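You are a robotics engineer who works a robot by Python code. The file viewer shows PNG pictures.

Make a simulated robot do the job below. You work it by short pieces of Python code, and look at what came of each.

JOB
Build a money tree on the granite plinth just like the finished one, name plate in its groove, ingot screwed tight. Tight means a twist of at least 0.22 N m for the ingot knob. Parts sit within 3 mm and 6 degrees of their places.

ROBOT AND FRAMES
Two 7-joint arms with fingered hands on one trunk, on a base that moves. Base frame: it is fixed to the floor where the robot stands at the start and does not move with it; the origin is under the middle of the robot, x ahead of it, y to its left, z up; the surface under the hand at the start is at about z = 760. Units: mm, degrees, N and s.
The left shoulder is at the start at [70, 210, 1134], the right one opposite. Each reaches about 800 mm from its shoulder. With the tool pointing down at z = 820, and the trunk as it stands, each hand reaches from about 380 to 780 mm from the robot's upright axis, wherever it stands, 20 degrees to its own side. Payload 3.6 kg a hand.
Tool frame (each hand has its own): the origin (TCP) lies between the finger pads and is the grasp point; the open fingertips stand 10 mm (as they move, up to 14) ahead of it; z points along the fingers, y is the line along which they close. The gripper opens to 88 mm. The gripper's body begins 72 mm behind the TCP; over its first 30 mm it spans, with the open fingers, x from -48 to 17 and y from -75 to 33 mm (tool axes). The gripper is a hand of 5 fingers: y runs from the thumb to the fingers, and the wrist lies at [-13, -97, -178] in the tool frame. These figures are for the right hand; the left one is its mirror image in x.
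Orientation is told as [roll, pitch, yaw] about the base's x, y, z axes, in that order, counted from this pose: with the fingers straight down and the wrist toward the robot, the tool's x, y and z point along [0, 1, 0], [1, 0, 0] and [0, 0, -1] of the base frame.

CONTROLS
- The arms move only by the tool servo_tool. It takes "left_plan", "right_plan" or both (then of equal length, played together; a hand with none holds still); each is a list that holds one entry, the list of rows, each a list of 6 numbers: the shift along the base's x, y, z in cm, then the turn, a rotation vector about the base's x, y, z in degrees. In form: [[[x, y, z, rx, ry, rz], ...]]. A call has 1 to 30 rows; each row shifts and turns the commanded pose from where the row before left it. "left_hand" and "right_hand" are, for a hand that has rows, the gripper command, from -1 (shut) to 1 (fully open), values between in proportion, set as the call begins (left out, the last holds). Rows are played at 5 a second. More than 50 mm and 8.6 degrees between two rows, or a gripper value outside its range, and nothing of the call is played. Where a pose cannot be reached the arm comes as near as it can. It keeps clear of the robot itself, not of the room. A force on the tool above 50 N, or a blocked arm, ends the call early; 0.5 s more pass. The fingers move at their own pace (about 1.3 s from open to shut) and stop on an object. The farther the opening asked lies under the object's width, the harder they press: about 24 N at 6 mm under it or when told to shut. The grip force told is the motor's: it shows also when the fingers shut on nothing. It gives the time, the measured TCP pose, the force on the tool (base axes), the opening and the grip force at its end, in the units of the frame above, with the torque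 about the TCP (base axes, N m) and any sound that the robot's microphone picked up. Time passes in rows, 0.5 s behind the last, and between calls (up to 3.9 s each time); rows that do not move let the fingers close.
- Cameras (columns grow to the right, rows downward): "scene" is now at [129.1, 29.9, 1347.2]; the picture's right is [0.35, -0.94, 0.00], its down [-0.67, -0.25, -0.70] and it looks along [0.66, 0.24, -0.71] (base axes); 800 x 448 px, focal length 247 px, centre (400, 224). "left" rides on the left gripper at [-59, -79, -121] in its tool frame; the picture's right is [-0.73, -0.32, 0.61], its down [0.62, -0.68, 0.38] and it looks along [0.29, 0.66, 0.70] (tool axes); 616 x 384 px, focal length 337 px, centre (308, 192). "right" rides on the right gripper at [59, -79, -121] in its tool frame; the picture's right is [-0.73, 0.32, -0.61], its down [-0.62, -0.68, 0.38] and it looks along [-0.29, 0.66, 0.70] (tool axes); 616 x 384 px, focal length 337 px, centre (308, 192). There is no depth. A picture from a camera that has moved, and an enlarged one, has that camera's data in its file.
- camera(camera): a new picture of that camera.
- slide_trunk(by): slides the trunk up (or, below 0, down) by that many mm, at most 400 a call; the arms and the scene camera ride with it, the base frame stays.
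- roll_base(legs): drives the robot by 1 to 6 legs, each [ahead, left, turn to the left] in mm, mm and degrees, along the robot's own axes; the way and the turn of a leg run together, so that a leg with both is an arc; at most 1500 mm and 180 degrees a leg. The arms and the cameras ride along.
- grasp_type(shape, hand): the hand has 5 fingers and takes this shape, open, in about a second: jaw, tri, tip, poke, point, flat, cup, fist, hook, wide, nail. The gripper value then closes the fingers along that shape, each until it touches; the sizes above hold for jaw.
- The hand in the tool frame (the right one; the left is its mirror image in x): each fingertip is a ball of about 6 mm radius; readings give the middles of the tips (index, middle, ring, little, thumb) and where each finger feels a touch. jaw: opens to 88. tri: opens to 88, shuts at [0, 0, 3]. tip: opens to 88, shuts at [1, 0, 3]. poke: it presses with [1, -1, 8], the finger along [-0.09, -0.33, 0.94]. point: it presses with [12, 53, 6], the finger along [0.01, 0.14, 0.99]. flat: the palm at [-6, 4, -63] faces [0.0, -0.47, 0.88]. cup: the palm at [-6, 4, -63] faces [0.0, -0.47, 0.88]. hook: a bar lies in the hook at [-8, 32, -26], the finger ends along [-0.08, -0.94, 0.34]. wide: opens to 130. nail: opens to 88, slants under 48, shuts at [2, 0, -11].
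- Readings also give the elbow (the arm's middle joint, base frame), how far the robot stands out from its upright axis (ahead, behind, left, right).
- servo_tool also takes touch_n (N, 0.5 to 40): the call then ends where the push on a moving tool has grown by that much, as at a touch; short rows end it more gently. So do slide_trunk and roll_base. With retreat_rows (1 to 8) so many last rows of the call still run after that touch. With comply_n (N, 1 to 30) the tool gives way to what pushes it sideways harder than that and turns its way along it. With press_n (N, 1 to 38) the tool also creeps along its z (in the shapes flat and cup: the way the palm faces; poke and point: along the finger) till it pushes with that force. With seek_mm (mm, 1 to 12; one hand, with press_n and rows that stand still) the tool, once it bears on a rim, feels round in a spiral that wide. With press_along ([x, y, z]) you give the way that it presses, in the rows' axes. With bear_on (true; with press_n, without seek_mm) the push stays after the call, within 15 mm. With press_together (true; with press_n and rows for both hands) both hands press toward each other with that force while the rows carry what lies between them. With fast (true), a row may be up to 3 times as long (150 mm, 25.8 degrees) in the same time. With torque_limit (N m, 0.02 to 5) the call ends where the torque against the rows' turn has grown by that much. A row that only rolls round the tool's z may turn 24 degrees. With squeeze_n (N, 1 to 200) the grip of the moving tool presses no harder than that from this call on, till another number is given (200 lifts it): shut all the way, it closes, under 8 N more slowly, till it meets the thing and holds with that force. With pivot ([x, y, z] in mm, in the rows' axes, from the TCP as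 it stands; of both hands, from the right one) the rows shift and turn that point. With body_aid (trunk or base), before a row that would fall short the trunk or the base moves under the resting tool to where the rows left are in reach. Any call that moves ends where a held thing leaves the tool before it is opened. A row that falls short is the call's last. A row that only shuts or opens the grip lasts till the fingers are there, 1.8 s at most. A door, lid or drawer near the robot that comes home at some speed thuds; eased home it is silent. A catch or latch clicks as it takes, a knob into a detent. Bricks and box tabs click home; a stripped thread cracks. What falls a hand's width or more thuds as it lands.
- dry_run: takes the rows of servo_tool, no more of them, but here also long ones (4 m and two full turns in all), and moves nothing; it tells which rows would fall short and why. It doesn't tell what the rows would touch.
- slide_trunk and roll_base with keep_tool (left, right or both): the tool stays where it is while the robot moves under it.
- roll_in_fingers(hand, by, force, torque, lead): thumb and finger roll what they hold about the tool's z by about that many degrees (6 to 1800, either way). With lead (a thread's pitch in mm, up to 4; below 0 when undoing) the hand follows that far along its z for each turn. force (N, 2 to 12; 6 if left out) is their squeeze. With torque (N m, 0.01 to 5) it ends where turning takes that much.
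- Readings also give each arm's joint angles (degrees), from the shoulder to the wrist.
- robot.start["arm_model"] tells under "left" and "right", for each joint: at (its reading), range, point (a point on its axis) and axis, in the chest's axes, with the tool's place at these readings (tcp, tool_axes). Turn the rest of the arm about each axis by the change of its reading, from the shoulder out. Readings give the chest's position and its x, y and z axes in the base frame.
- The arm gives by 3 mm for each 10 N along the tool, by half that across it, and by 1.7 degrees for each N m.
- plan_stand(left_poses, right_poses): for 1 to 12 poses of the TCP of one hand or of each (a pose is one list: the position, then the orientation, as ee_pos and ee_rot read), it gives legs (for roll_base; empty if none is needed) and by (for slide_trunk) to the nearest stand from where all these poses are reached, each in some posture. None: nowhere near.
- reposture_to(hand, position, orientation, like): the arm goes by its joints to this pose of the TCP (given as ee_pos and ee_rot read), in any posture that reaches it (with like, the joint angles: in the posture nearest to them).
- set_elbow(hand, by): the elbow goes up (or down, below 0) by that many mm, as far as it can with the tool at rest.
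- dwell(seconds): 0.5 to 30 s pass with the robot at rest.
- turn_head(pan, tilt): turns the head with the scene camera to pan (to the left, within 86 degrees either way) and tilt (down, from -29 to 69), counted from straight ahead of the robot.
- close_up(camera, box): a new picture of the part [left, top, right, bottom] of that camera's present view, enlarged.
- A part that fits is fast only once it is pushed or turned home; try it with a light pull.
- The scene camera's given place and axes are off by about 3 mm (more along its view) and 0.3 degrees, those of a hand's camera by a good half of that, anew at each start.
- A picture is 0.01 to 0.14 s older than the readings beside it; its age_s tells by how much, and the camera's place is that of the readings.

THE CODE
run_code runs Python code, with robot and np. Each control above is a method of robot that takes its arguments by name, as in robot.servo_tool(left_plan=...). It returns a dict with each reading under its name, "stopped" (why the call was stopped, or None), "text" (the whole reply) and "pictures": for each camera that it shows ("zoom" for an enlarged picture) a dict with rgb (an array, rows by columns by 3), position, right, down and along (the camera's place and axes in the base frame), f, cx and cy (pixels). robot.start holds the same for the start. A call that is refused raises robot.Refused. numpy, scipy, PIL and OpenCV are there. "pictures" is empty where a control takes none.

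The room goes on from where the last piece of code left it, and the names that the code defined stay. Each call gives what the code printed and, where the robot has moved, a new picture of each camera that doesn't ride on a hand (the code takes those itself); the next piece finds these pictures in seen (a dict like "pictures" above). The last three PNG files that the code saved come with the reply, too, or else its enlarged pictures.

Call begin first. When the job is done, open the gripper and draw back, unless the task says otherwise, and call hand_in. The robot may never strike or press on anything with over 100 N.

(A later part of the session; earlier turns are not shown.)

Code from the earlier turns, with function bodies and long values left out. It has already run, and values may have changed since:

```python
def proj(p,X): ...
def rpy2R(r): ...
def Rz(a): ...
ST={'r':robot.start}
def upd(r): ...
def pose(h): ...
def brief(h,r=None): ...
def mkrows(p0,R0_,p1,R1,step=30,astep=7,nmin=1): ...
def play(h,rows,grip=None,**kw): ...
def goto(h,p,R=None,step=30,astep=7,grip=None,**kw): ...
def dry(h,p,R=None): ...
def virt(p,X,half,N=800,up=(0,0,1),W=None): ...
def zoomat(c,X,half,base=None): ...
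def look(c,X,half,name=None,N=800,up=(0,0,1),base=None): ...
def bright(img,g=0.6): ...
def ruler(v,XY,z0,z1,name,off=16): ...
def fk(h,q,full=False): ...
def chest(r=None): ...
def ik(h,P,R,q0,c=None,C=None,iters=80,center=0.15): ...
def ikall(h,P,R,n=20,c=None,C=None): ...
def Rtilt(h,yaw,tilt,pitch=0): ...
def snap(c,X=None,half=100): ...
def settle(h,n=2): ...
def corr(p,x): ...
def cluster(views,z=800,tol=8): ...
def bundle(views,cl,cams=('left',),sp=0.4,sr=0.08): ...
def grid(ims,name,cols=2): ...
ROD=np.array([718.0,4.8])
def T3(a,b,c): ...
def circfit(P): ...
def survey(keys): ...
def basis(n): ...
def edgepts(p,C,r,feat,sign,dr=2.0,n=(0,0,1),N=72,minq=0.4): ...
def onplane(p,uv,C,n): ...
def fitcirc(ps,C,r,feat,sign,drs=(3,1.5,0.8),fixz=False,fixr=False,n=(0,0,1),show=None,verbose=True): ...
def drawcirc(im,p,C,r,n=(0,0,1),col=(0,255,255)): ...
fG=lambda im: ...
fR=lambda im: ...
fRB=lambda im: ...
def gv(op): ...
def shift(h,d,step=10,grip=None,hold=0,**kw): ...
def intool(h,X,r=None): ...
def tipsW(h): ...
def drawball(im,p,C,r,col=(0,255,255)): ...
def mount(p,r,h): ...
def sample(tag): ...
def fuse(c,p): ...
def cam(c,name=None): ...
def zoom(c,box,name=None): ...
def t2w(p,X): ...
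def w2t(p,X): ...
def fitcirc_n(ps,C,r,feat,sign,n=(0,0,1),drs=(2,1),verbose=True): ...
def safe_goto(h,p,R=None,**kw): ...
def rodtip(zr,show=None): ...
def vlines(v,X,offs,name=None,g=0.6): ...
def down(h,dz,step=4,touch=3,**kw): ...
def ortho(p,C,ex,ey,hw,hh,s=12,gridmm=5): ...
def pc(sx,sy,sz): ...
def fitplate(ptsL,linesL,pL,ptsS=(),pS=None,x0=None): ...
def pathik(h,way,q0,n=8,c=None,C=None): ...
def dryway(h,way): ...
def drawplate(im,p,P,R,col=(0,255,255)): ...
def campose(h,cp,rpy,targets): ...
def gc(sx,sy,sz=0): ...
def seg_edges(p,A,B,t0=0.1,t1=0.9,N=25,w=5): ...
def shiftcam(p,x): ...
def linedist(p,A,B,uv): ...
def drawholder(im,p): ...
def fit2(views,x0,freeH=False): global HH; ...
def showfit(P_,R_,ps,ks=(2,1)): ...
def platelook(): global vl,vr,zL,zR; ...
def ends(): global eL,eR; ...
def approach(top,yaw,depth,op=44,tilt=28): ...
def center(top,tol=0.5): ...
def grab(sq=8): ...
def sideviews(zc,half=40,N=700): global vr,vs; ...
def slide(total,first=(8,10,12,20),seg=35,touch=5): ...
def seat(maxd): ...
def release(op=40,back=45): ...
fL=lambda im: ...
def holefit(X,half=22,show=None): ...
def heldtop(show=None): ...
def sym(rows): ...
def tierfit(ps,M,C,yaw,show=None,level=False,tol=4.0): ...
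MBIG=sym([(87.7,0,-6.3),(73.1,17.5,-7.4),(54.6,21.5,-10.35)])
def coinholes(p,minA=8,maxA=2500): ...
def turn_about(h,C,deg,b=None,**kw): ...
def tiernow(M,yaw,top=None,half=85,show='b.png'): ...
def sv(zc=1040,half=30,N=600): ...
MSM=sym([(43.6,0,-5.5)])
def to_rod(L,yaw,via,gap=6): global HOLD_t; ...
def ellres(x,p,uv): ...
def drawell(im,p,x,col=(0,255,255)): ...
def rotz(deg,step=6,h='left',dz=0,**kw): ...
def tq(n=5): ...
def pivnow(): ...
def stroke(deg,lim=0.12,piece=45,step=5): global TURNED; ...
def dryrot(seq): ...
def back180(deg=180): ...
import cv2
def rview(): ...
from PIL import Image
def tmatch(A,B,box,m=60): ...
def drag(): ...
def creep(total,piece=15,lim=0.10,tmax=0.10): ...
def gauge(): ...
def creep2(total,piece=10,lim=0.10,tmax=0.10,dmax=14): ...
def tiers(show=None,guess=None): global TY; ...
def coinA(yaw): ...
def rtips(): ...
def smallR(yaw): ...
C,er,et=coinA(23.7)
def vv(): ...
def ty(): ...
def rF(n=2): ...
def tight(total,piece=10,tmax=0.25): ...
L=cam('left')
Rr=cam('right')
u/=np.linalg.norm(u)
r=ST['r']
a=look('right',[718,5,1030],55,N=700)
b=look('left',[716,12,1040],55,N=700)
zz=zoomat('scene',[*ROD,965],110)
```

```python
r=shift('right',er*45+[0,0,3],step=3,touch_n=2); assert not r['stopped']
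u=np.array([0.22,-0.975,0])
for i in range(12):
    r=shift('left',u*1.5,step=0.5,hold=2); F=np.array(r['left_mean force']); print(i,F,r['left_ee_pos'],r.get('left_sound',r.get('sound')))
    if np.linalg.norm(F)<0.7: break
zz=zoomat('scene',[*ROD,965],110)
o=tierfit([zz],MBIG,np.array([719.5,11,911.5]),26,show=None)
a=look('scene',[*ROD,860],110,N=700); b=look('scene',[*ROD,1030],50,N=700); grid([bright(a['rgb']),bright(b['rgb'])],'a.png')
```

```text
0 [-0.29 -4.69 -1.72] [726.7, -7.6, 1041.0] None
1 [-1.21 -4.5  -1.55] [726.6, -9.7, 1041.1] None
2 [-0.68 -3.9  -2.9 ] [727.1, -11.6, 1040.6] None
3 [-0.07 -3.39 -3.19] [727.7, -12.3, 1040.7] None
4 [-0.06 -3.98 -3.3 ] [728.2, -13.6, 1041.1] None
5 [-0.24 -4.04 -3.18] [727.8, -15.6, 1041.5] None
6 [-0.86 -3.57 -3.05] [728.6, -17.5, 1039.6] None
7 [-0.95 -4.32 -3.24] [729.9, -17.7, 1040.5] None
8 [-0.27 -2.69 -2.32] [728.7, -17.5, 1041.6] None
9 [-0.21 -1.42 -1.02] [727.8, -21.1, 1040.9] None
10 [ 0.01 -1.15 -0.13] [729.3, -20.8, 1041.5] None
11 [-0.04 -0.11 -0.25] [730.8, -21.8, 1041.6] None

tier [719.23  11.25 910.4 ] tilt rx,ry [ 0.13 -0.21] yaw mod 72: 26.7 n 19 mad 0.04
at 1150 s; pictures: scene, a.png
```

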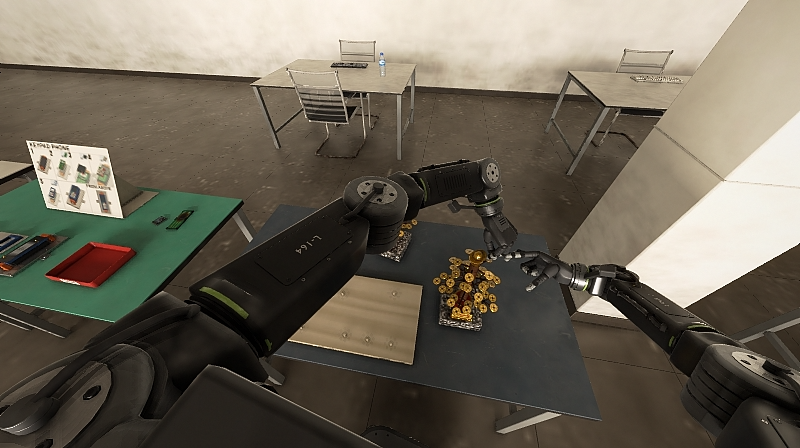

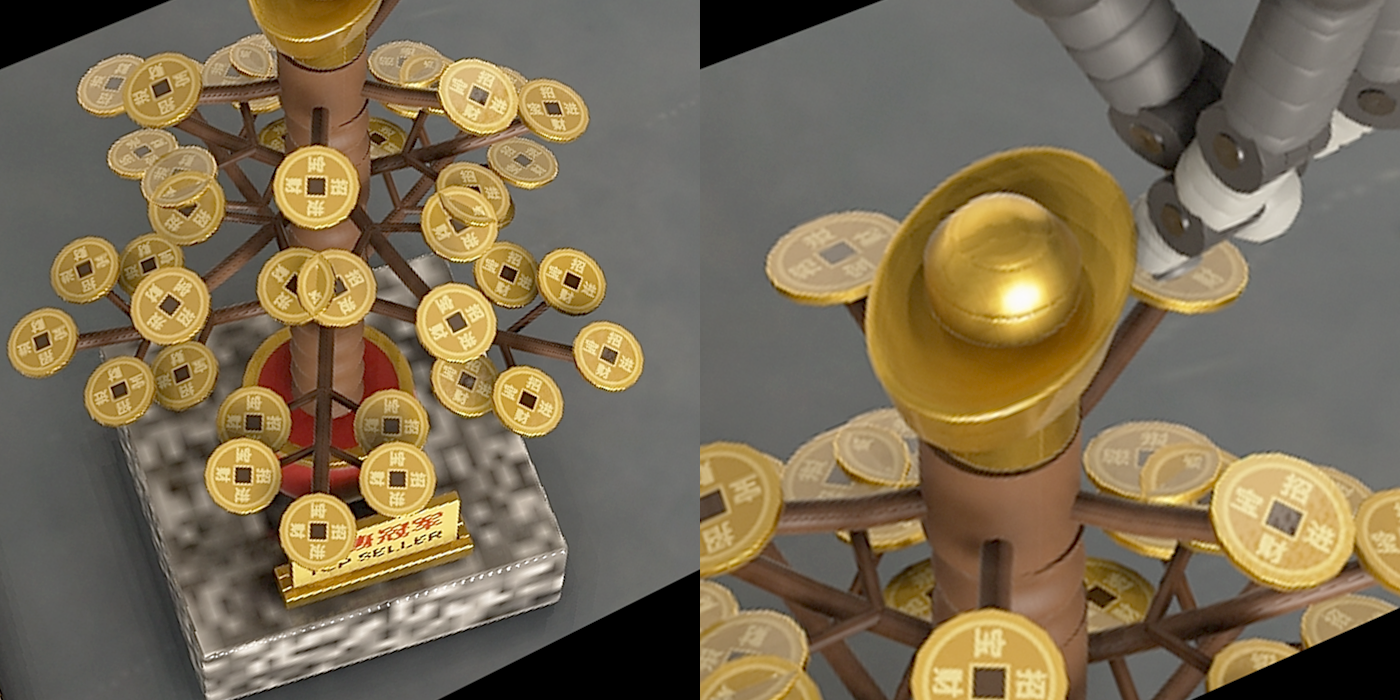

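```python
r=shift('left',u*6,step=2,touch_n=2); assert not r['stopped']
r=shift('left',[0,0,45],step=5,touch_n=2); assert not r['stopped']
r=play('left',[[0.]*6]*7,grip=gv(52)); print(r['left_fingertips'])
p,R=pose('left')
r=goto('left',[717,6.5,1085],rpy2R([0,0,-124]),step=5,touch_n=2); settle('left'); brief('left')
TY=[29,62,26.7]; o=tiers()
a=look('right',[717,6.5,1035],35,N=700); b=look('left',[717,6.5,1040],35,N=700); grid([bright(a['rgb']),bright(b['rgb'])],'c.png')
print(a['position'],b['position'])
x=smallR(TY[0])
zz=zoomat('left',[717,6.5,1011],70); xl=tierfit([zz],MSM,np.array([717,6.5,1017.]),TY[0],level=True,show='a.png')
```

```text
[[-7.5, 31.5, 3.6], [7.2, 31.6, 3.8], [21.2, -5.9, -46.6], [29.8, -6.9, -51.4], [0.2, -33.3, 2.2]]
left pos [720.6, 4.8, 1085.5] rot [0.0, -0.1, -124.0] F [-0.5, 0.4, -0.2] T [0.0, 0.04, 0.02] open 52.5 grip 0.0 q [89.7, 6.3, -104.3, 49.4, 137.1, -76.1, -90.3] stop None

tier [ 717.9    12.31 1016.23] tilt rx,ry [0. 0.] yaw mod 72: 26.6 n 5 mad 0.03

tier [716.7   11.31 972.44] tilt rx,ry [ 0. -0.] yaw mod 72: 60.2 n 11 mad 0.49

tier [718.97  11.34 910.72] tilt rx,ry [ 0. -0.] yaw mod 72: 26.6 n 19 mad 0.07
[ 721.1 -227.8 1096.5] [ 715.86  100.28 1203.75]

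tier [ 716.93    6.63 1014.13] tilt rx,ry [-0. -0.] yaw mod 72: 26.7 n 3 mad 0.08

tier [ 714.81    8.52 1016.74] tilt rx,ry [-0.  0.] yaw mod 72: 26.7 n 4 mad 0.02
at 1159 s; pictures: scene, c.png, b.png, a.png
```

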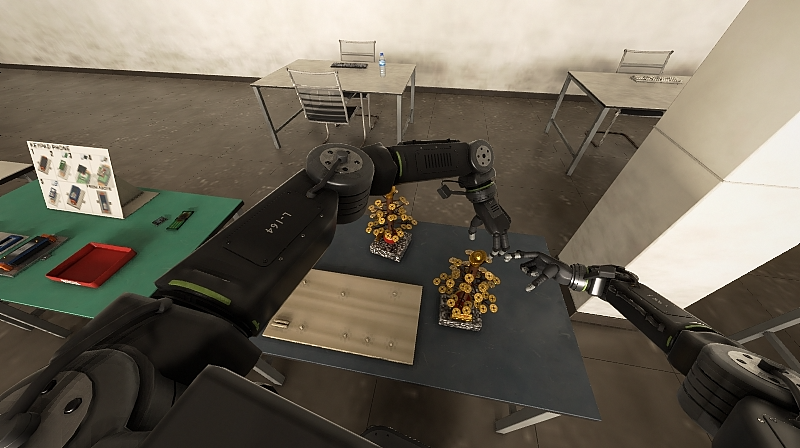

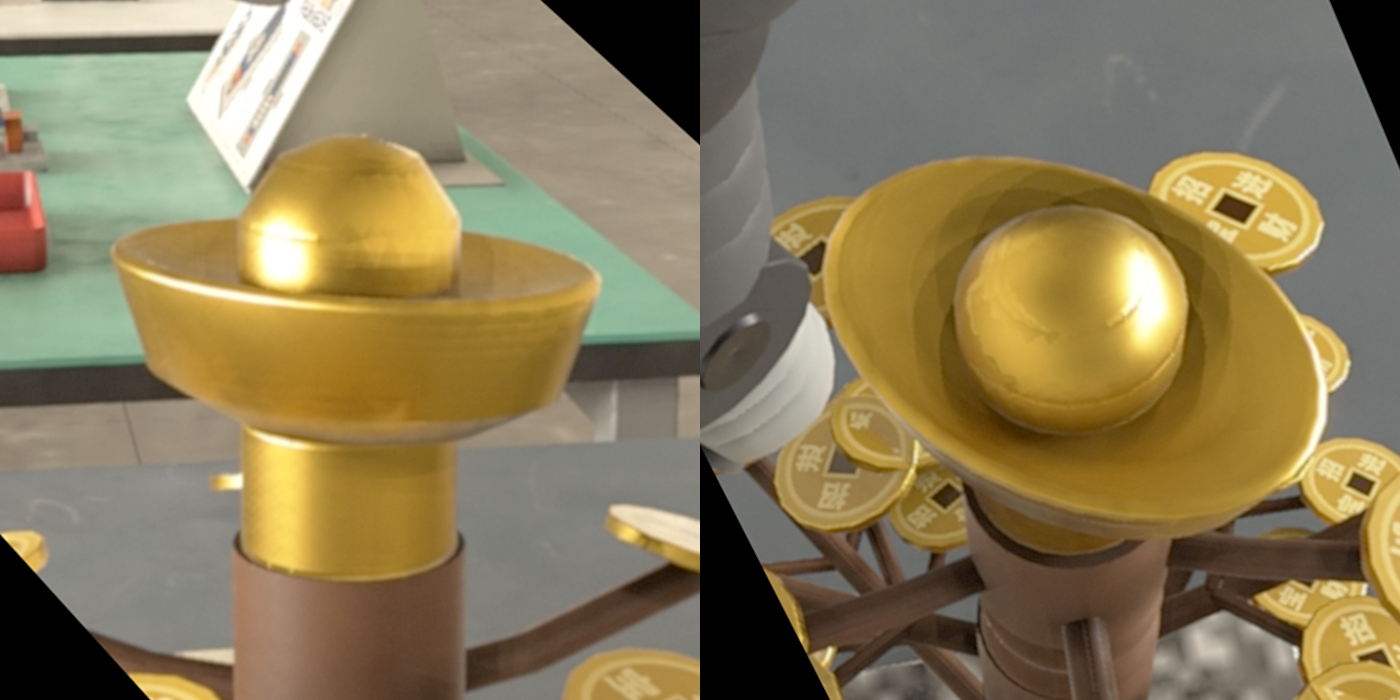

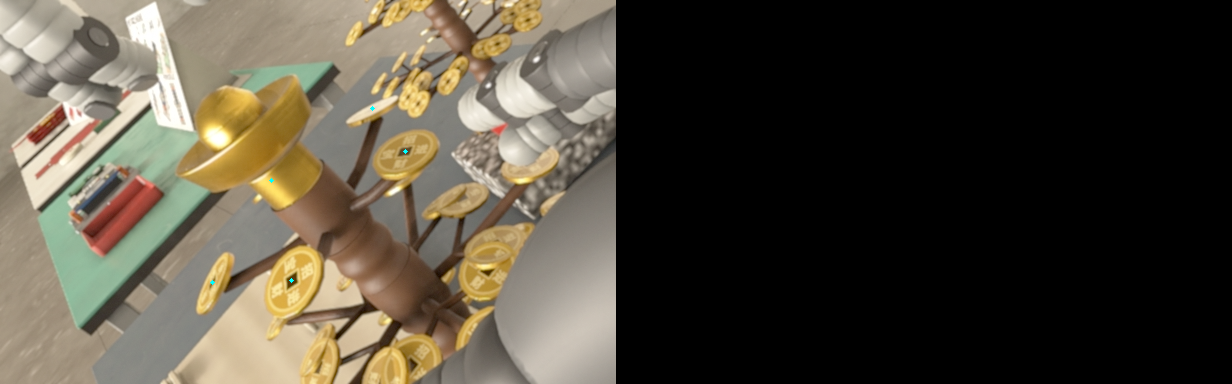

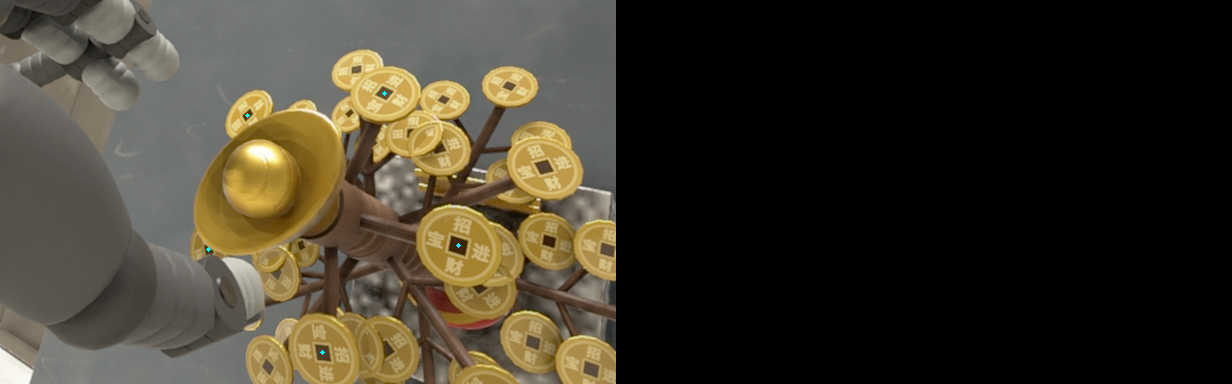

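```python
def bp(v,uv,z):
    uv=np.atleast_2d(uv).astype(float); d=np.array(v['along'])+np.outer((uv[:,0]-v['cx'])/v['f'],v['right'])+np.outer((uv[:,1]-v['cy'])/v['f'],v['down'])
    t=(z-v['position'][2])/d[:,2]; return v['position']+d*t[:,None]
pts=np.array([(826,285),(850,207),(900,172),(975,157),(1060,166),(1150,200),(1240,260),(1300,320),(1325,385),(1312,450),(900,410),(845,345)])-[700,0]
X=bp(b,pts,1046.0); e=cv2.fitEllipse(X[:,:2].astype(np.float32)); print(e)
def rimpts(c,yaw,a=26.5,bb=18,z=1046.,n=48):
    t=np.linspace(0,2*np.pi,n,endpoint=False); y=np.radians(yaw); ey=np.array([np.cos(y),np.sin(y)]); ex=np.array([-np.sin(y),np.cos(y)])
    return np.c_[np.array(c[:2])+np.outer(a*np.cos(t),ex)+np.outer(bb*np.sin(t),ey),np.full(n,z)]
im=bright(b['rgb']).copy()
for u_,v_ in proj(b,rimpts(e[0],e[2],e[1][1]/2,e[1][0]/2)): cv2.circle(im,(int(u_),int(v_)),2,(0,255,255),-1)
Lz=cam('left'); p,R=pose('left'); tips=p+np.array(ST['r']['left_fingertips'])@R.T
zz=zoomat('left',p,55); im2=bright(zz['rgb']).copy()
for X_ in tips[[0,1,4]]:
    u_,v_=proj(zz,X_); rr=6*zz['f']/((X_-zz['position'])@zz['along']); cv2.circle(im2,(int(u_),int(v_)),int(rr),(0,255,255),1)
Image.fromarray(im).save('a.png'); Image.fromarray(im2).save('b.png'); print(p)
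```

```text
((715.0711059570312, 7.446678638458252), (34.37703323364258, 52.774147033691406), 58.921119689941406)
[ 720.6    4.8 1085.5]
at 1159 s; pictures: a.png, b.png
```

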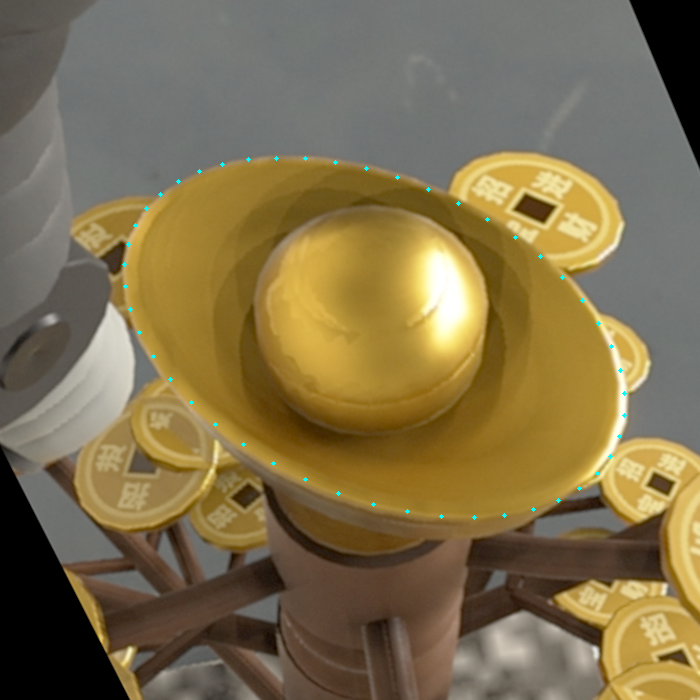

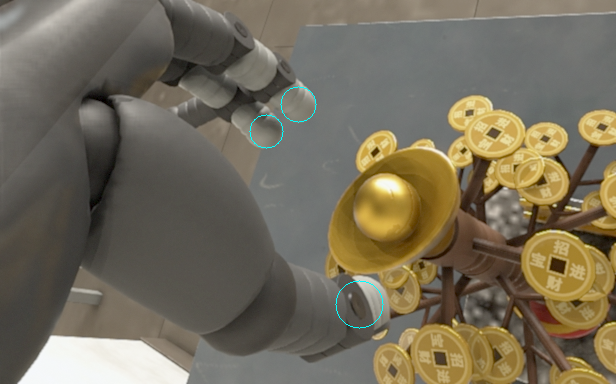

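```python
ROD=np.array([716.8,6.8]) if isinstance(ROD,np.ndarray) else (716.8,6.8)
r=shift('left',[-5.0,2.6,0],step=3); settle('left'); brief('left')
print(dryrot([182,-182]))
x=smallR(TY[0]); off=x[:3]-[*ROD,1017]; C,er,et=coinA(x[5]%72)
tp=rtips()[:2].mean(0); print(tp,off)
g1=C+off-et*22+er*18+[0,0,1.5]; g2=C+off-et*22-er*4+[0,0,0.5]
r=shift('right',g1-tp,step=5,touch_n=2); assert not r['stopped']
r=shift('right',g2-g1,step=3,touch_n=2); assert not r['stopped']; settle('right'); print(rtips()[:2])
for i in range(10):
    r=shift('right',et*1.5,step=0.7,hold=2); F=rF(3); print(i,F,'Ft %.1f'%(F@et)); ty()
    if np.linalg.norm(F)>3.2 or TY[0]>31: break
vv()
```

```text
left pos [714.8, 8.2, 1084.9] rot [0.0, -0.1, -124.0] F [-0.4, -1.2, 0.2] T [0.02, -0.03, 0.01] open 52.5 grip 0.0 q [90.0, 7.9, -104.3, 52.5, 136.7, -75.0, -89.3] stop None
every row is in reach

tier [ 716.97    7.18 1013.87] tilt rx,ry [-0. -0.] yaw mod 72: 26.7 n 3 mad 0.03
[ 762.28  -65.75 1013.88] [ 0.17  0.38 -3.13]
[[ 730.45  -35.38 1016.7 ]
 [ 731.11  -38.53 1003.85]]
0 [ 0.04 -0.22  0.07] Ft -0.1
   yaws [26.6 60.2 26.6]
1 [-0.06  0.03 -0.01] Ft -0.0
   yaws [26.6 60.3 26.6]
2 [-0.05  0.    0.19] Ft -0.0
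   yaws [26.6 60.2 26.6]
3 [-0.02  0.14 -0.05] Ft 0.1
   yaws [26.6 60.2 26.6]
4 [ 0.06 -0.93 -0.04] Ft -0.6
   yaws [27.1 60.4 26.7]
5 [ 0.17 -1.11 -0.27] Ft -0.7
   yaws [28.7 61.4 27. ]
6 [ 0.2  -0.91 -0.18] Ft -0.5
   yaws [31.3 62.7 27.5]
at 1183 s; pictures: scene, b.png, a.png
```

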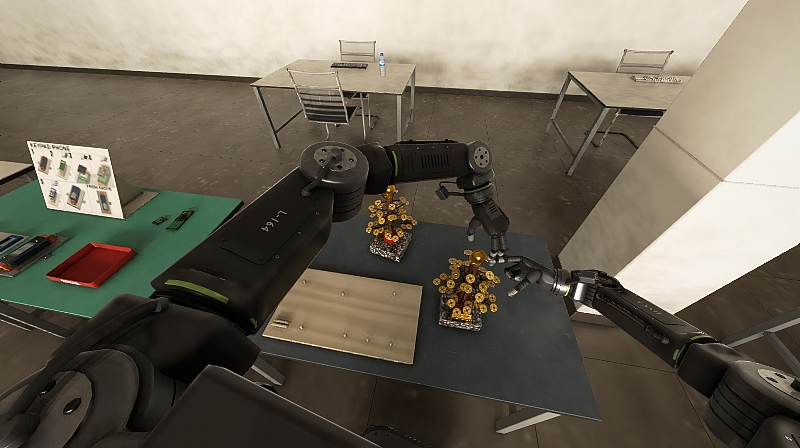

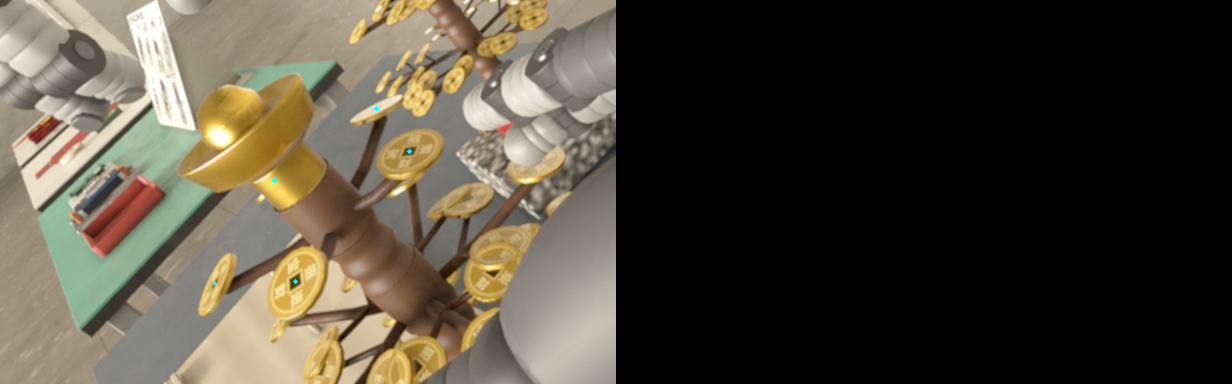

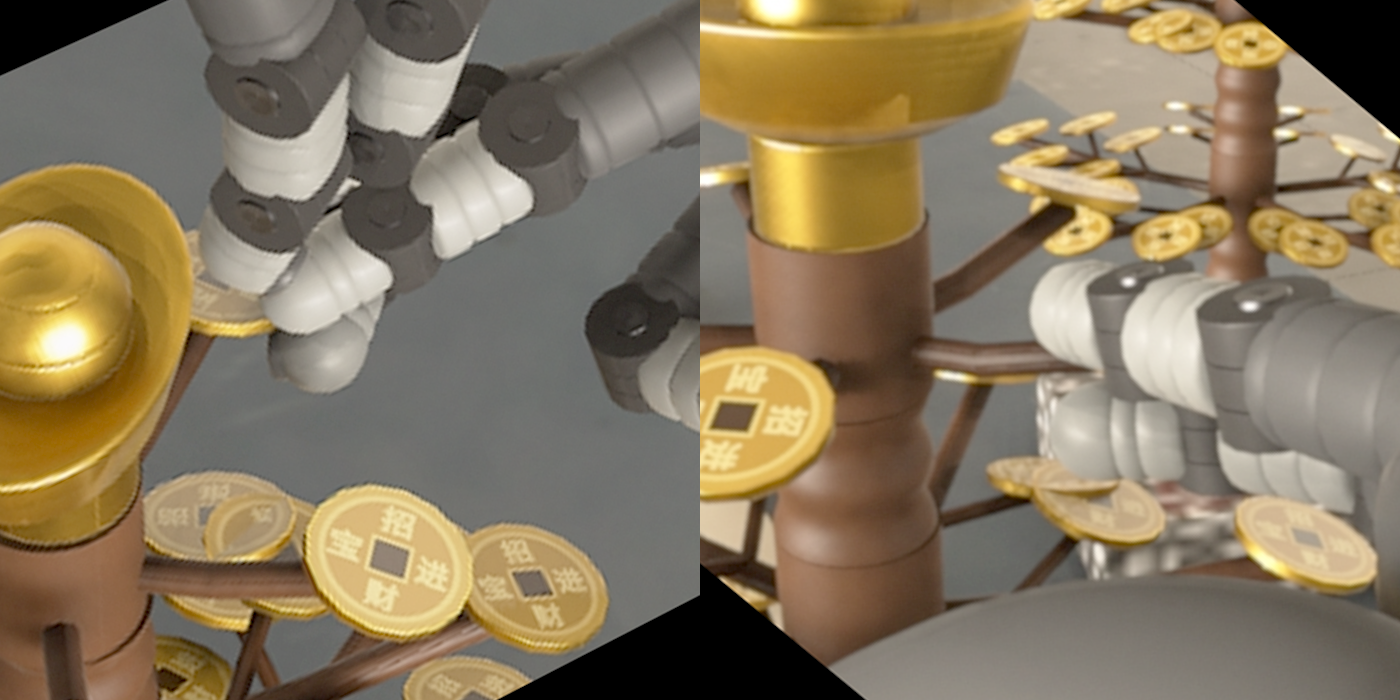

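```python
r=rotz(182,step=8,touch_n=4); assert not r['stopped']; settle('left'); brief('left'); print(rF()); ty()
def leftcheck(yaw):
    p,R=pose('left')
    zz=zoomat('left',[715,7.5,1011],70); xl=tierfit([zz],MSM,np.array([715,7.5,1017.]),TY[0],level=True)
    b=look('left',[715,7.5,1043],35,N=700); im=bright(b['rgb']).copy()
    for u_,v_ in proj(b,rimpts(xl[:2],yaw,26.4,17.2,z=xl[2]+29.3)): cv2.circle(im,(int(u_),int(v_)),2,(0,255,255),-1)
    Image.fromarray(im).save('c.png'); print('rod rel TCP base',xl[:3]-p,'tool',R.T@(xl[:3]-p)); return xl,b
xl,b=leftcheck(59)
```

```text
left pos [715.5, 8.9, 1085.4] rot [0.3, -0.2, 57.9] F [-0.4, -0.4, 0.2] T [0.0, 0.0, 0.0] open 52.4 grip 0.0 q [110.7, -12.8, -131.3, 72.5, 98.6, -81.3, 134.6] stop None
[ 0.   -0.74 -0.14]
   yaws [32.5 63.2 27.8]

tier [ 717.09    8.53 1015.98] tilt rx,ry [0. 0.] yaw mod 72: 32.6 n 3 mad 0.02
rod rel TCP base [  1.49  -0.57 -69.42] tool [-1.93  0.07 69.41]
at 1190 s; pictures: scene, c.png
```

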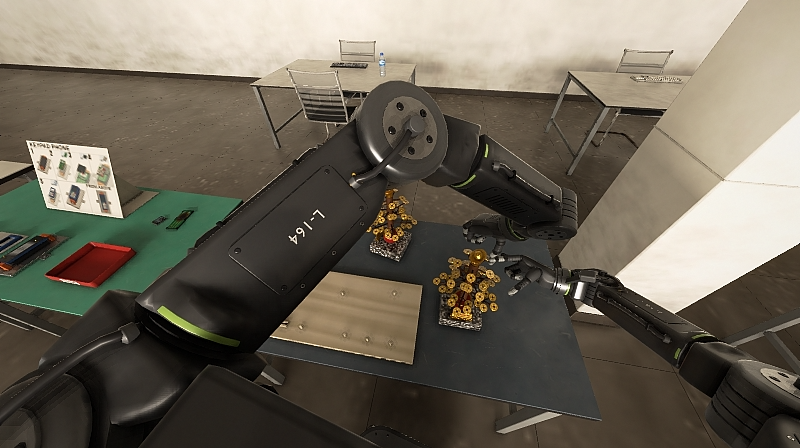

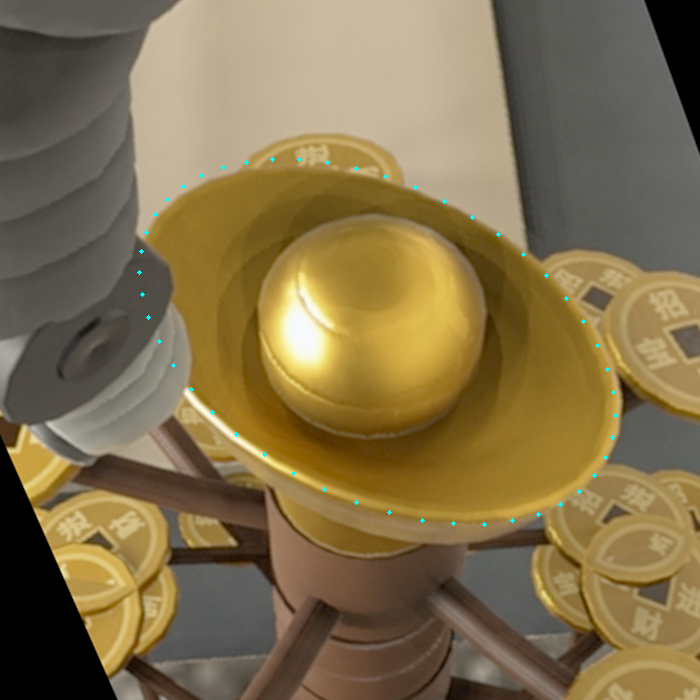

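```python
r=shift('left',[2.1,-0.7,-41.2],step=4,touch_n=3); assert not r['stopped']; settle('left'); brief('left')
T0,F0=tq(3); print('free',T0,F0)
r=grab(12); T,F=tq(2); print(T,F,ST['r']['left_opening'],ST['r']['left_fingertips'])
def vv2():
    a=look('right',[*ROD,1035],35,N=700); b=look('left',[*ROD,1040],35,N=700); grid([bright(a['rgb']),bright(b['rgb'])],'c.png')
vv2()
```

```text
left pos [717.2, 6.5, 1045.7] rot [0.2, -0.2, 57.8] F [-0.3, 0.3, -0.2] T [-0.02, -0.02, -0.01] open 52.4 grip 0.1 q [103.9, -13.7, -132.1, 69.2, 93.9, -80.3, 136.4] stop None
free [ 0.   -0.01  0.  ] [ 0.11  0.08 -0.16]
left pos [717.6, 8.5, 1044.5] rot [0.3, -0.3, 57.9] F [3.3, 2.5, -0.9] T [0.12, -0.05, 0.0] open 15.8 grip 11.7 q [103.8, -13.8, -132.2, 69.2, 93.9, -80.4, 136.4] stop None
[0.74, 1.69, 0.38] [-8.5, 14.0, 3.7] [-3.5, -19.2, 3.2] None
[ 0.24 -0.09  0.07] [2.48 2.02 0.2 ] 15.8 [[-8.5, 14.0, 3.7], [6.4, 15.5, 3.8], [21.2, -3.9, -54.7], [32.1, -4.6, -58.7], [-3.5, -19.2, 3.2]]
at 1199 s; pictures: scene, c.png
```

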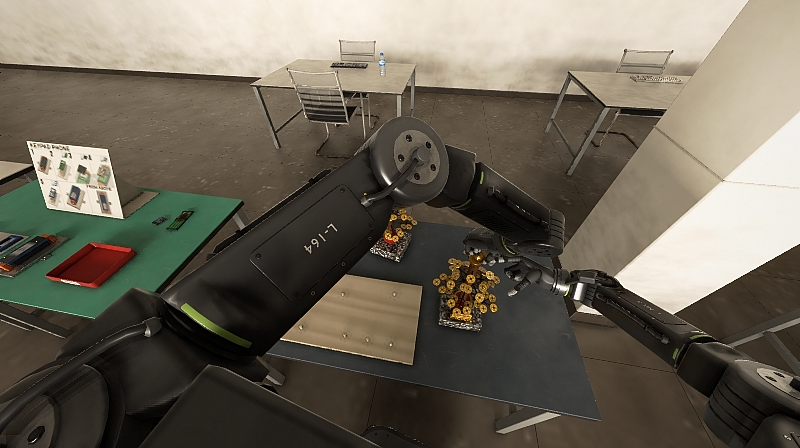

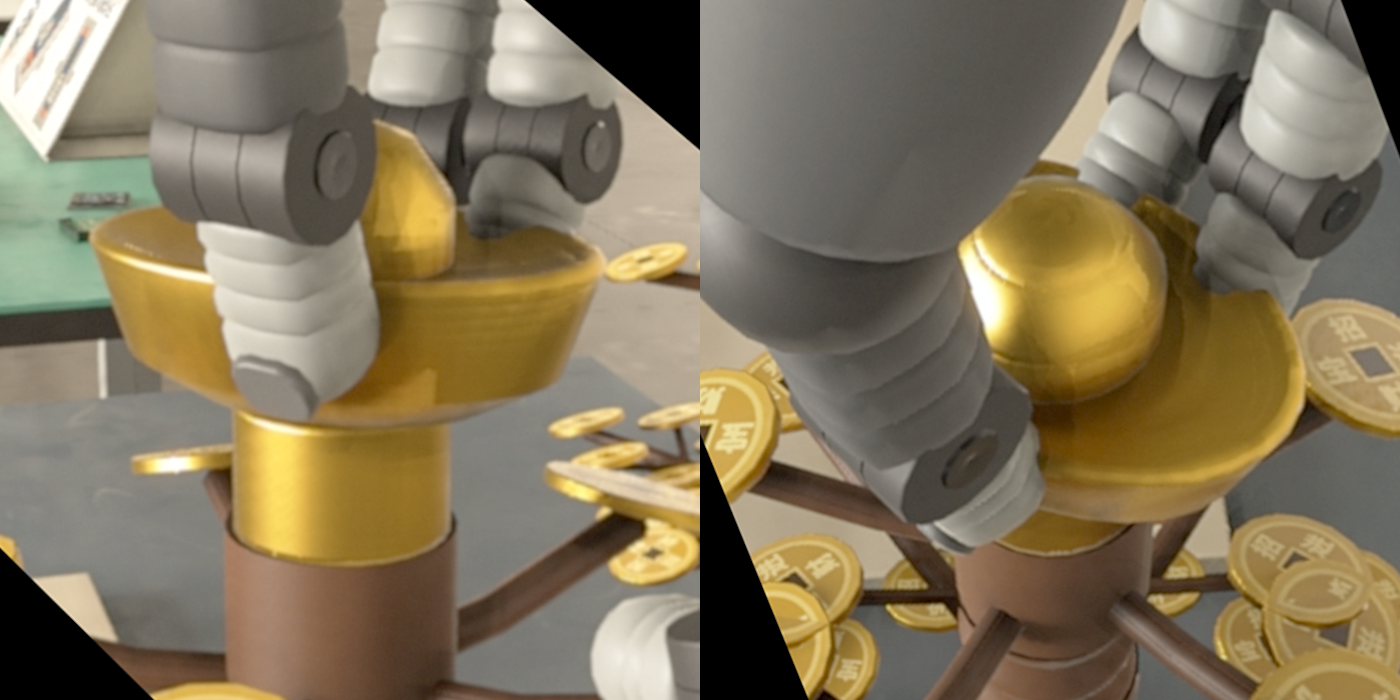

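```python
print(ST['r']['text'][:900])
r=play('left',[[0.]*6]*5,grip=gv(50)); brief('left'); print(r['left_fingertips']); print(tq(2)); ty()
vv2()
```

```text
clock: 1198.7
left_ee_pos: [717.6, 8.4, 1044.5]
left_ee_rot: [0.3, -0.3, 57.9]
left_wrist_force: [2.7, 4.1, -0.4]
left_mean force: [2.41, 1.96, 0.3]
left_wrist_torque: [0.22, -0.08, 0.07]
left_opening: 15.8
left_finger_force: 12.3
left_shape: tri
left_fingertips: [[-8.5, 14.0, 3.7], [6.4, 15.5, 3.8], [21.2, -3.9, -54.7], [32.1, -4.6, -58.7], [-3.5, -19.2, 3.2]]
left_touch: [[-9.2, 12.3, 3.4], [4.5, 14.0, 5.5], -, -, [-2.9, -17.8, 2.8]]
left_joint angles: [103.8, -13.8, -132.2, 69.2, 93.9, -80.4, 136.5]
left_elbow: [530.9, 149.1, 1376.0]
right_ee_pos: [702.9, -57.8, 1009.6]
right_ee_rot: [78.0, 0.1, 33.9]
right_wrist_force: [0.1, -0.6, 0.9]
right_mean force: [-0.07, -0.87, -0.26]
right_wrist_torque: [0.0, 0.0, -0.01]
right_opening: 80.2
right_finger_force: 0.0
right_shape: tri
right_fingertips: [[6.6, 46.1, 4.1], [-8.5, 44.4, 4.3], [-21.5, -5.7, -46.4], [-31.0, -7.6, -51.0], [0.2, -47.0, 
left pos [716.5, 6.7, 1045.5] rot [0.3, -0.2, 57.9] F [0.1, -0.2, 1.0] T [0.06, -0.02, -0.02] open 51.1 grip 0.0 q [103.9, -13.7, -132.1, 69.2, 93.9, -80.4, 136.3] stop None
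[[-7.3, 31.0, 3.3], [7.1, 30.9, 3.4], [20.2, -6.1, -46.8], [31.4, -6.4, -52.6], [-0.1, -32.5, 3.4]]
(array([ 0.01,  0.01, -0.01]), array([-0.23,  0.04,  0.03]))
   yaws [32.7 63.  27.7]
at 1201 s; pictures: scene, c.png
```

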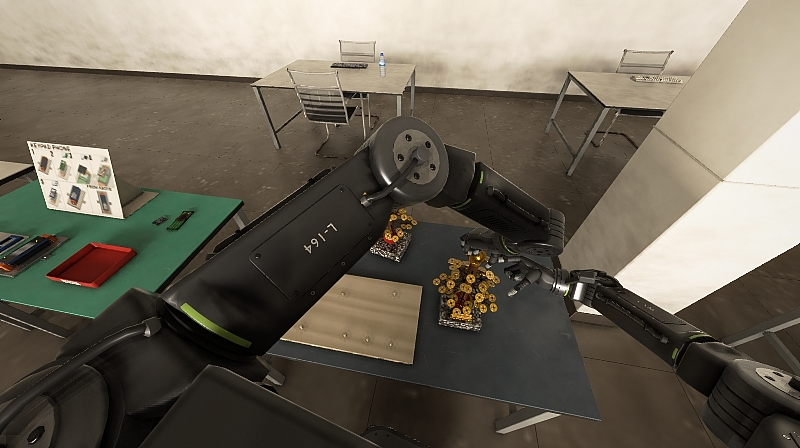

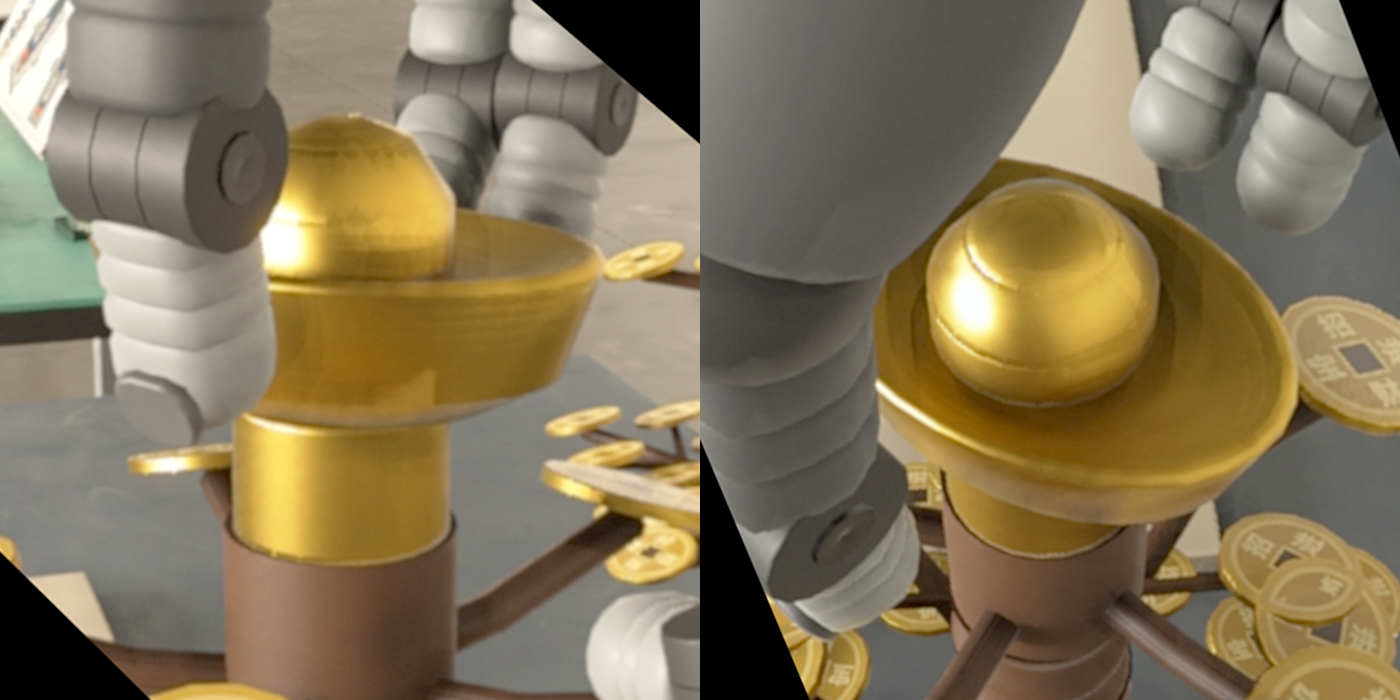

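```python
def probe(sq=3):
    r=play('left',[[0.]*6]*2,grip=gv(40))
    r=play('left',[[0.]*6]*9,grip=-1,squeeze_n=sq)
    r=upd(robot.dwell(seconds=0.6)); ft=np.array(r['left_fingertips'])[[0,1,4]]
    print('z',r['left_ee_pos'][2],'open',r['left_opening'],'gf',r['left_finger_force'],'tips',ft.tolist(),'\n      touch',[t for t in (r.get('left_touch') or []) if t],'F',r['left_mean force'],'T',r['left_wrist_torque'])
    r=play('left',[[0.]*6]*3,grip=gv(42))
H=28.3
for h in (28.3,26.3,24.3,22.3,20.3):
    if h!=H: shift('left',[0,0,h-H],step=1,hold=1); H=h
    print('H',H); probe(3)
ty()
```

```text
H 28.3
z 1045.9 open 18.3 gf 2.9 tips [[-8.4, 15.6, 4.3], [7.1, 15.8, 3.7], [-1.4, -21.4, 3.3]] 
      touch [[-7.5, 13.0, 4.1], [7.1, 14.3, 4.2], [-1.6, -19.4, 3.6]] F [2.08, 2.43, 1.04] T [0.09, -0.03, 0.04]
H 26.3
z 1042.9 open 13.4 gf 3.5 tips [[-8.9, 11.2, 4.8], [7.5, 13.0, 3.9], [-1.0, -22.9, 3.3]] 
      touch [] F [3.17, 3.52, 0.96] T [0.1, -0.03, 0.07]
H 24.3
z 1042.5 open 16.0 gf 3.5 tips [[-8.8, 11.5, 4.6], [7.1, 13.5, 4.0], [-1.2, -21.1, 2.9]] 
      touch [[-7.9, 10.9, 4.2], [7.9, 12.0, 3.7], [-1.0, -18.8, 1.8]] F [2.58, 3.65, 1.75] T [0.08, -0.04, 0.02]
H 22.3
z 1038.2 open 14.6 gf 2.6 tips [[-8.2, 11.1, 4.3], [7.8, 12.8, 3.8], [-1.2, -22.5, 2.7]] 
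      touch [[-8.7, 9.5, 3.7], [7.1, 10.8, 3.9], [-0.9, -18.7, 2.4]] F [2.04, 3.76, 0.93] T [0.06, -0.05, 0.02]
H 20.3
z 1034.0 open 10.7 gf 2.9 tips [[-8.8, 11.8, 5.1], [6.8, 12.6, 3.2], [-1.6, -16.8, 2.8]] 
      touch [] F [-0.35, 1.24, -2.08] T [-0.06, 0.09, 0.06]
   yaws [33.6 63.3 27.9]
at 1233 s; pictures: scene, 2123_zoom.png
```

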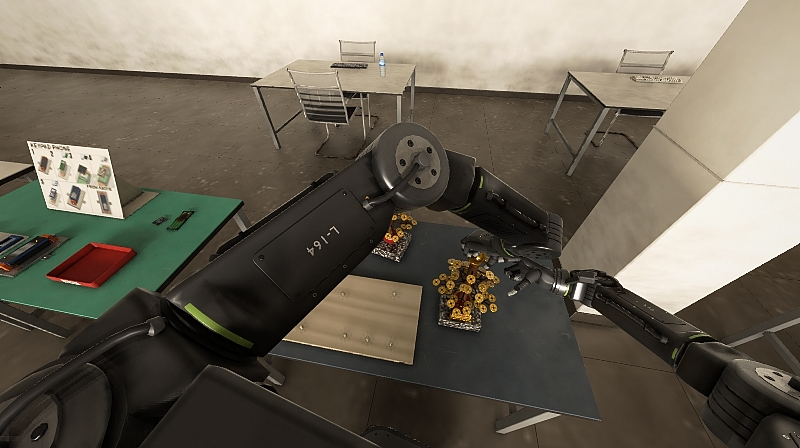

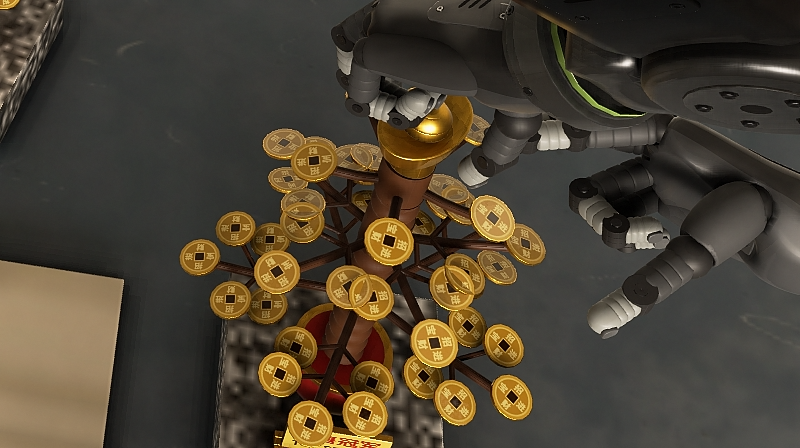

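```python
brief('left'); xl,b=leftcheck(61); vv2()
```

```text
left pos [717.0, 6.2, 1037.0] rot [0.0, -0.1, 58.0] F [-1.5, 0.2, -0.1] T [0.01, -0.02, 0.02] open 41.7 grip 0.0 q [102.6, -14.0, -132.5, 68.4, 93.2, -80.0, 136.8] stop None

tier [ 715.37    8.18 1016.49] tilt rx,ry [0. 0.] yaw mod 72: 33.9 n 3 mad 0.05
rod rel TCP base [ -1.63   1.98 -20.51] tool [ 2.43  0.78 20.51]
at 1233 s; pictures: c.png
```

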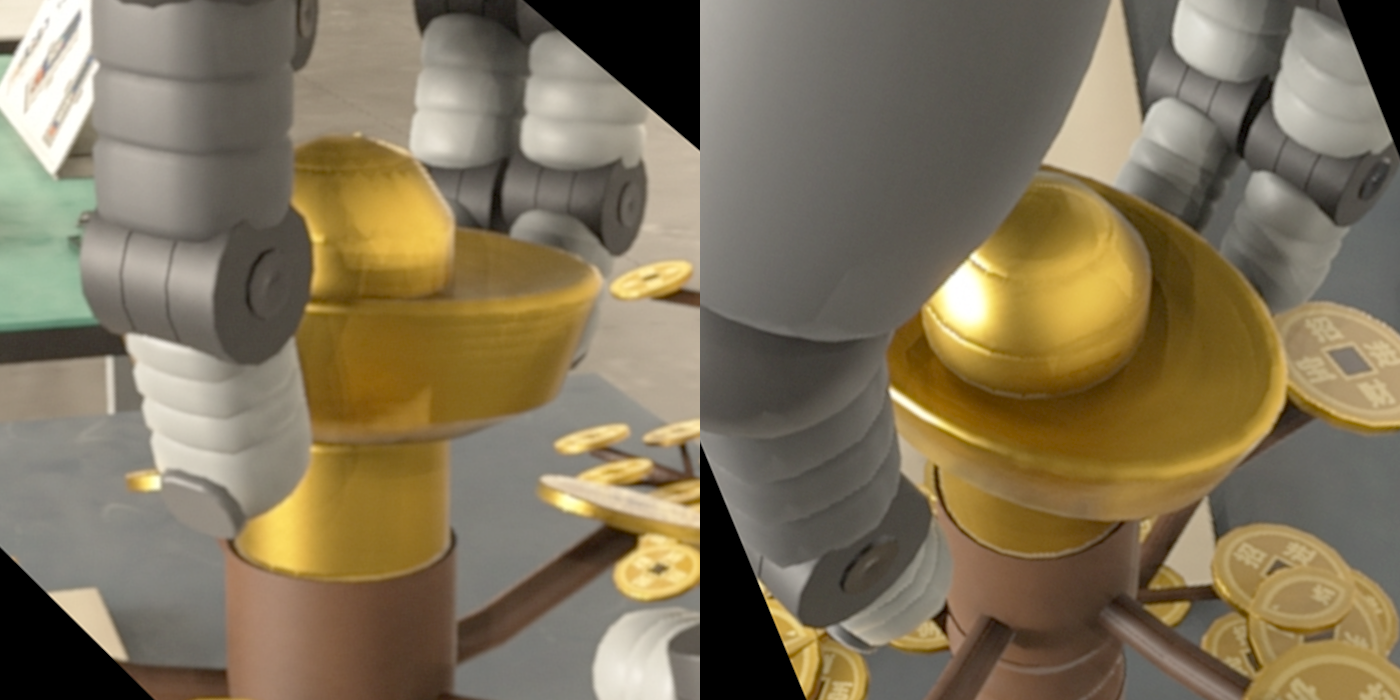

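```python
shift('right',-et*2.5,step=1)
shift('left',[0,0,5.5],step=2,hold=2)
p,R=pose('left'); ey=R[:,1]*[1,1,0]; ex=R[:,0]*[1,1,0]
def side(d,start=3,maxd=16,Fmax=2.8):
    shift('left',d*start,step=1.5); s=start
    while s<maxd:
        r=shift('left',d*1.0,step=1,hold=3); s+=1; F=np.array(r['left_mean force']); ft=np.array(r['left_fingertips'])[[0,1,4]]
        print(s,'F',np.round(R.T@F,1),'tips y',ft[:,1],[t for t in (r.get('left_touch') or []) if t])
        if np.linalg.norm(F)>Fmax: break
    a=look('left',[*ROD,1040],35,N=600)['rgb']
    shift('left',-d*s,step=1.5,hold=2); return a
A=side(ey); B=side(-ey); grid([bright(A),bright(B)],'c.png')
```

```text
4 F [-0.  -0.1 -0.6] tips y [ 27.2  27.8 -28. ] []
5 F [ 0.1 -0.4  0.2] tips y [ 27.2  27.8 -28. ] []
6 F [-0.1 -0.3  0.1] tips y [ 27.2  27.8 -29.4] [[1.2, -23.3, 1.2]]
7 F [ 0.  -1.3 -0.3] tips y [ 27.2  27.8 -27.3] [[1.0, -22.7, 0.4]]
8 F [ 0.2 -2.3 -0.1] tips y [ 27.2  27.8 -27.4] [[1.4, -22.5, 0.7]]
9 F [-0.2 -3.   0.1] tips y [ 27.2  27.8 -28.7] [[0.7, -23.7, 0.5]]
4 F [ 0.4 -0.2  0.3] tips y [ 27.2  27.8 -26.6] []
5 F [ 0.2  0.  -0.1] tips y [ 27.2  27.8 -26.6] []
6 F [ 0.  -0.  -0.3] tips y [ 27.2  27.8 -26.6] []
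7 F [0.2 0.3 0.2] tips y [ 27.2  27.8 -26.6] []
8 F [-0.1  0.5  0.1] tips y [ 27.2  27.8 -26.6] []
9 F [ 0.1  0.1 -0.1] tips y [ 27.2  27.8 -28.3] [[6.8, 22.0, 2.3]]
10 F [-0.1  1.8  0.1] tips y [ 26.3  27.7 -28.3] [[-6.3, 23.2, 1.3], [7.1, 22.8, 3.3]]
11 F [0.  3.5 0.5] tips y [ 27.2  27.2 -28.3] [[-5.6, 23.3, 2.7], [7.5, 22.8, 2.0]]
at 1253 s; pictures: scene, c.png
```

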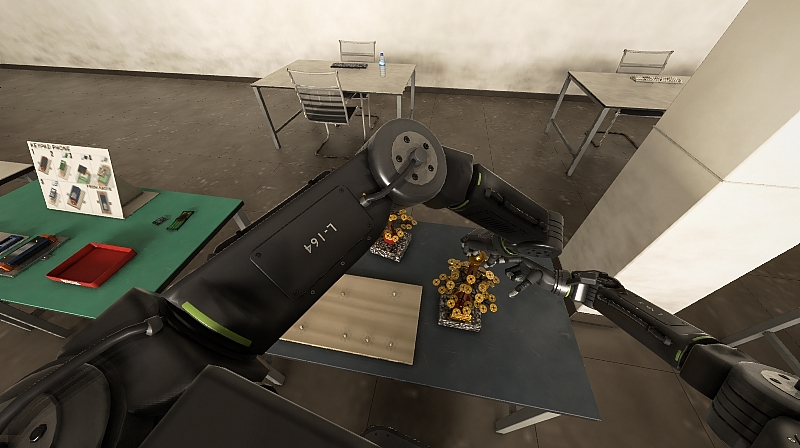

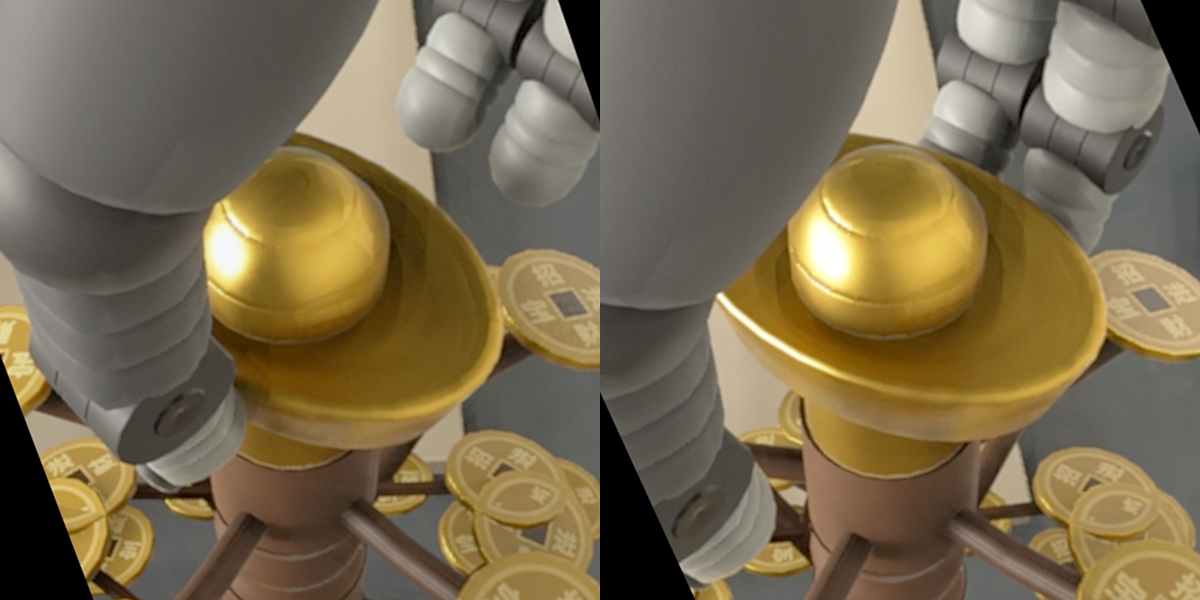

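```python
shift('left',-ey*1.4+ex*1.0,step=1,hold=2)
def closeto(op,sq=20):
    r=play('left',[[0.]*6]*6,grip=gv(op),squeeze_n=sq); T,F=tq(2); r=ST['r']; ft=np.array(r['left_fingertips'])[[0,1,4]]; p,R=pose('left')
    print('ask',op,'open',r['left_opening'],'gf',r['left_finger_force'],'tips',ft.tolist(),'\n      touch',[t for t in (r.get('left_touch') or []) if t],'Ftool',np.round(R.T@F,1),'Ttool',np.round(R.T@T,2),'Fr',r['right_mean force'])
    return F
for op in (31,27.5,24):
    F=closeto(op)
    if np.linalg.norm(F)>3.5: break
vv2()
```

```text
ask 31 open 29.9 gf 1.4 tips [[-8.1, 20.5, 3.3], [7.6, 20.5, 4.5], [0.9, -22.9, 2.9]] 
      touch [] Ftool [-0.   0.4 -0.1] Ttool [-0.    0.02  0.03] Fr [0.21, -0.35, -0.13]
ask 27.5 open 28.2 gf 2.5 tips [[-8.3, 20.1, 2.9], [7.9, 20.2, 3.0], [-0.5, -20.6, 2.3]] 
      touch [[-6.8, 17.0, 2.0], [7.6, 15.9, 2.6], [0.0, -16.7, 0.9]] Ftool [-0.9  0.5  0. ] Ttool [-0.02  0.01  0.  ] Fr [-0.33, -0.22, 0.47]
ask 24 open 26.2 gf 9.4 tips [[-7.3, 19.6, 2.9], [7.0, 19.1, 2.4], [0.2, -20.2, 2.2]] 
      touch [[-7.5, 14.7, 2.4], [6.3, 15.6, 2.6], [0.6, -15.9, 1.9]] Ftool [-0.7  0.8 -0. ] Ttool [ 0.03 -0.   -0.01] Fr [0.34, 0.16, -0.56]
at 1263 s; pictures: scene, c.png
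```

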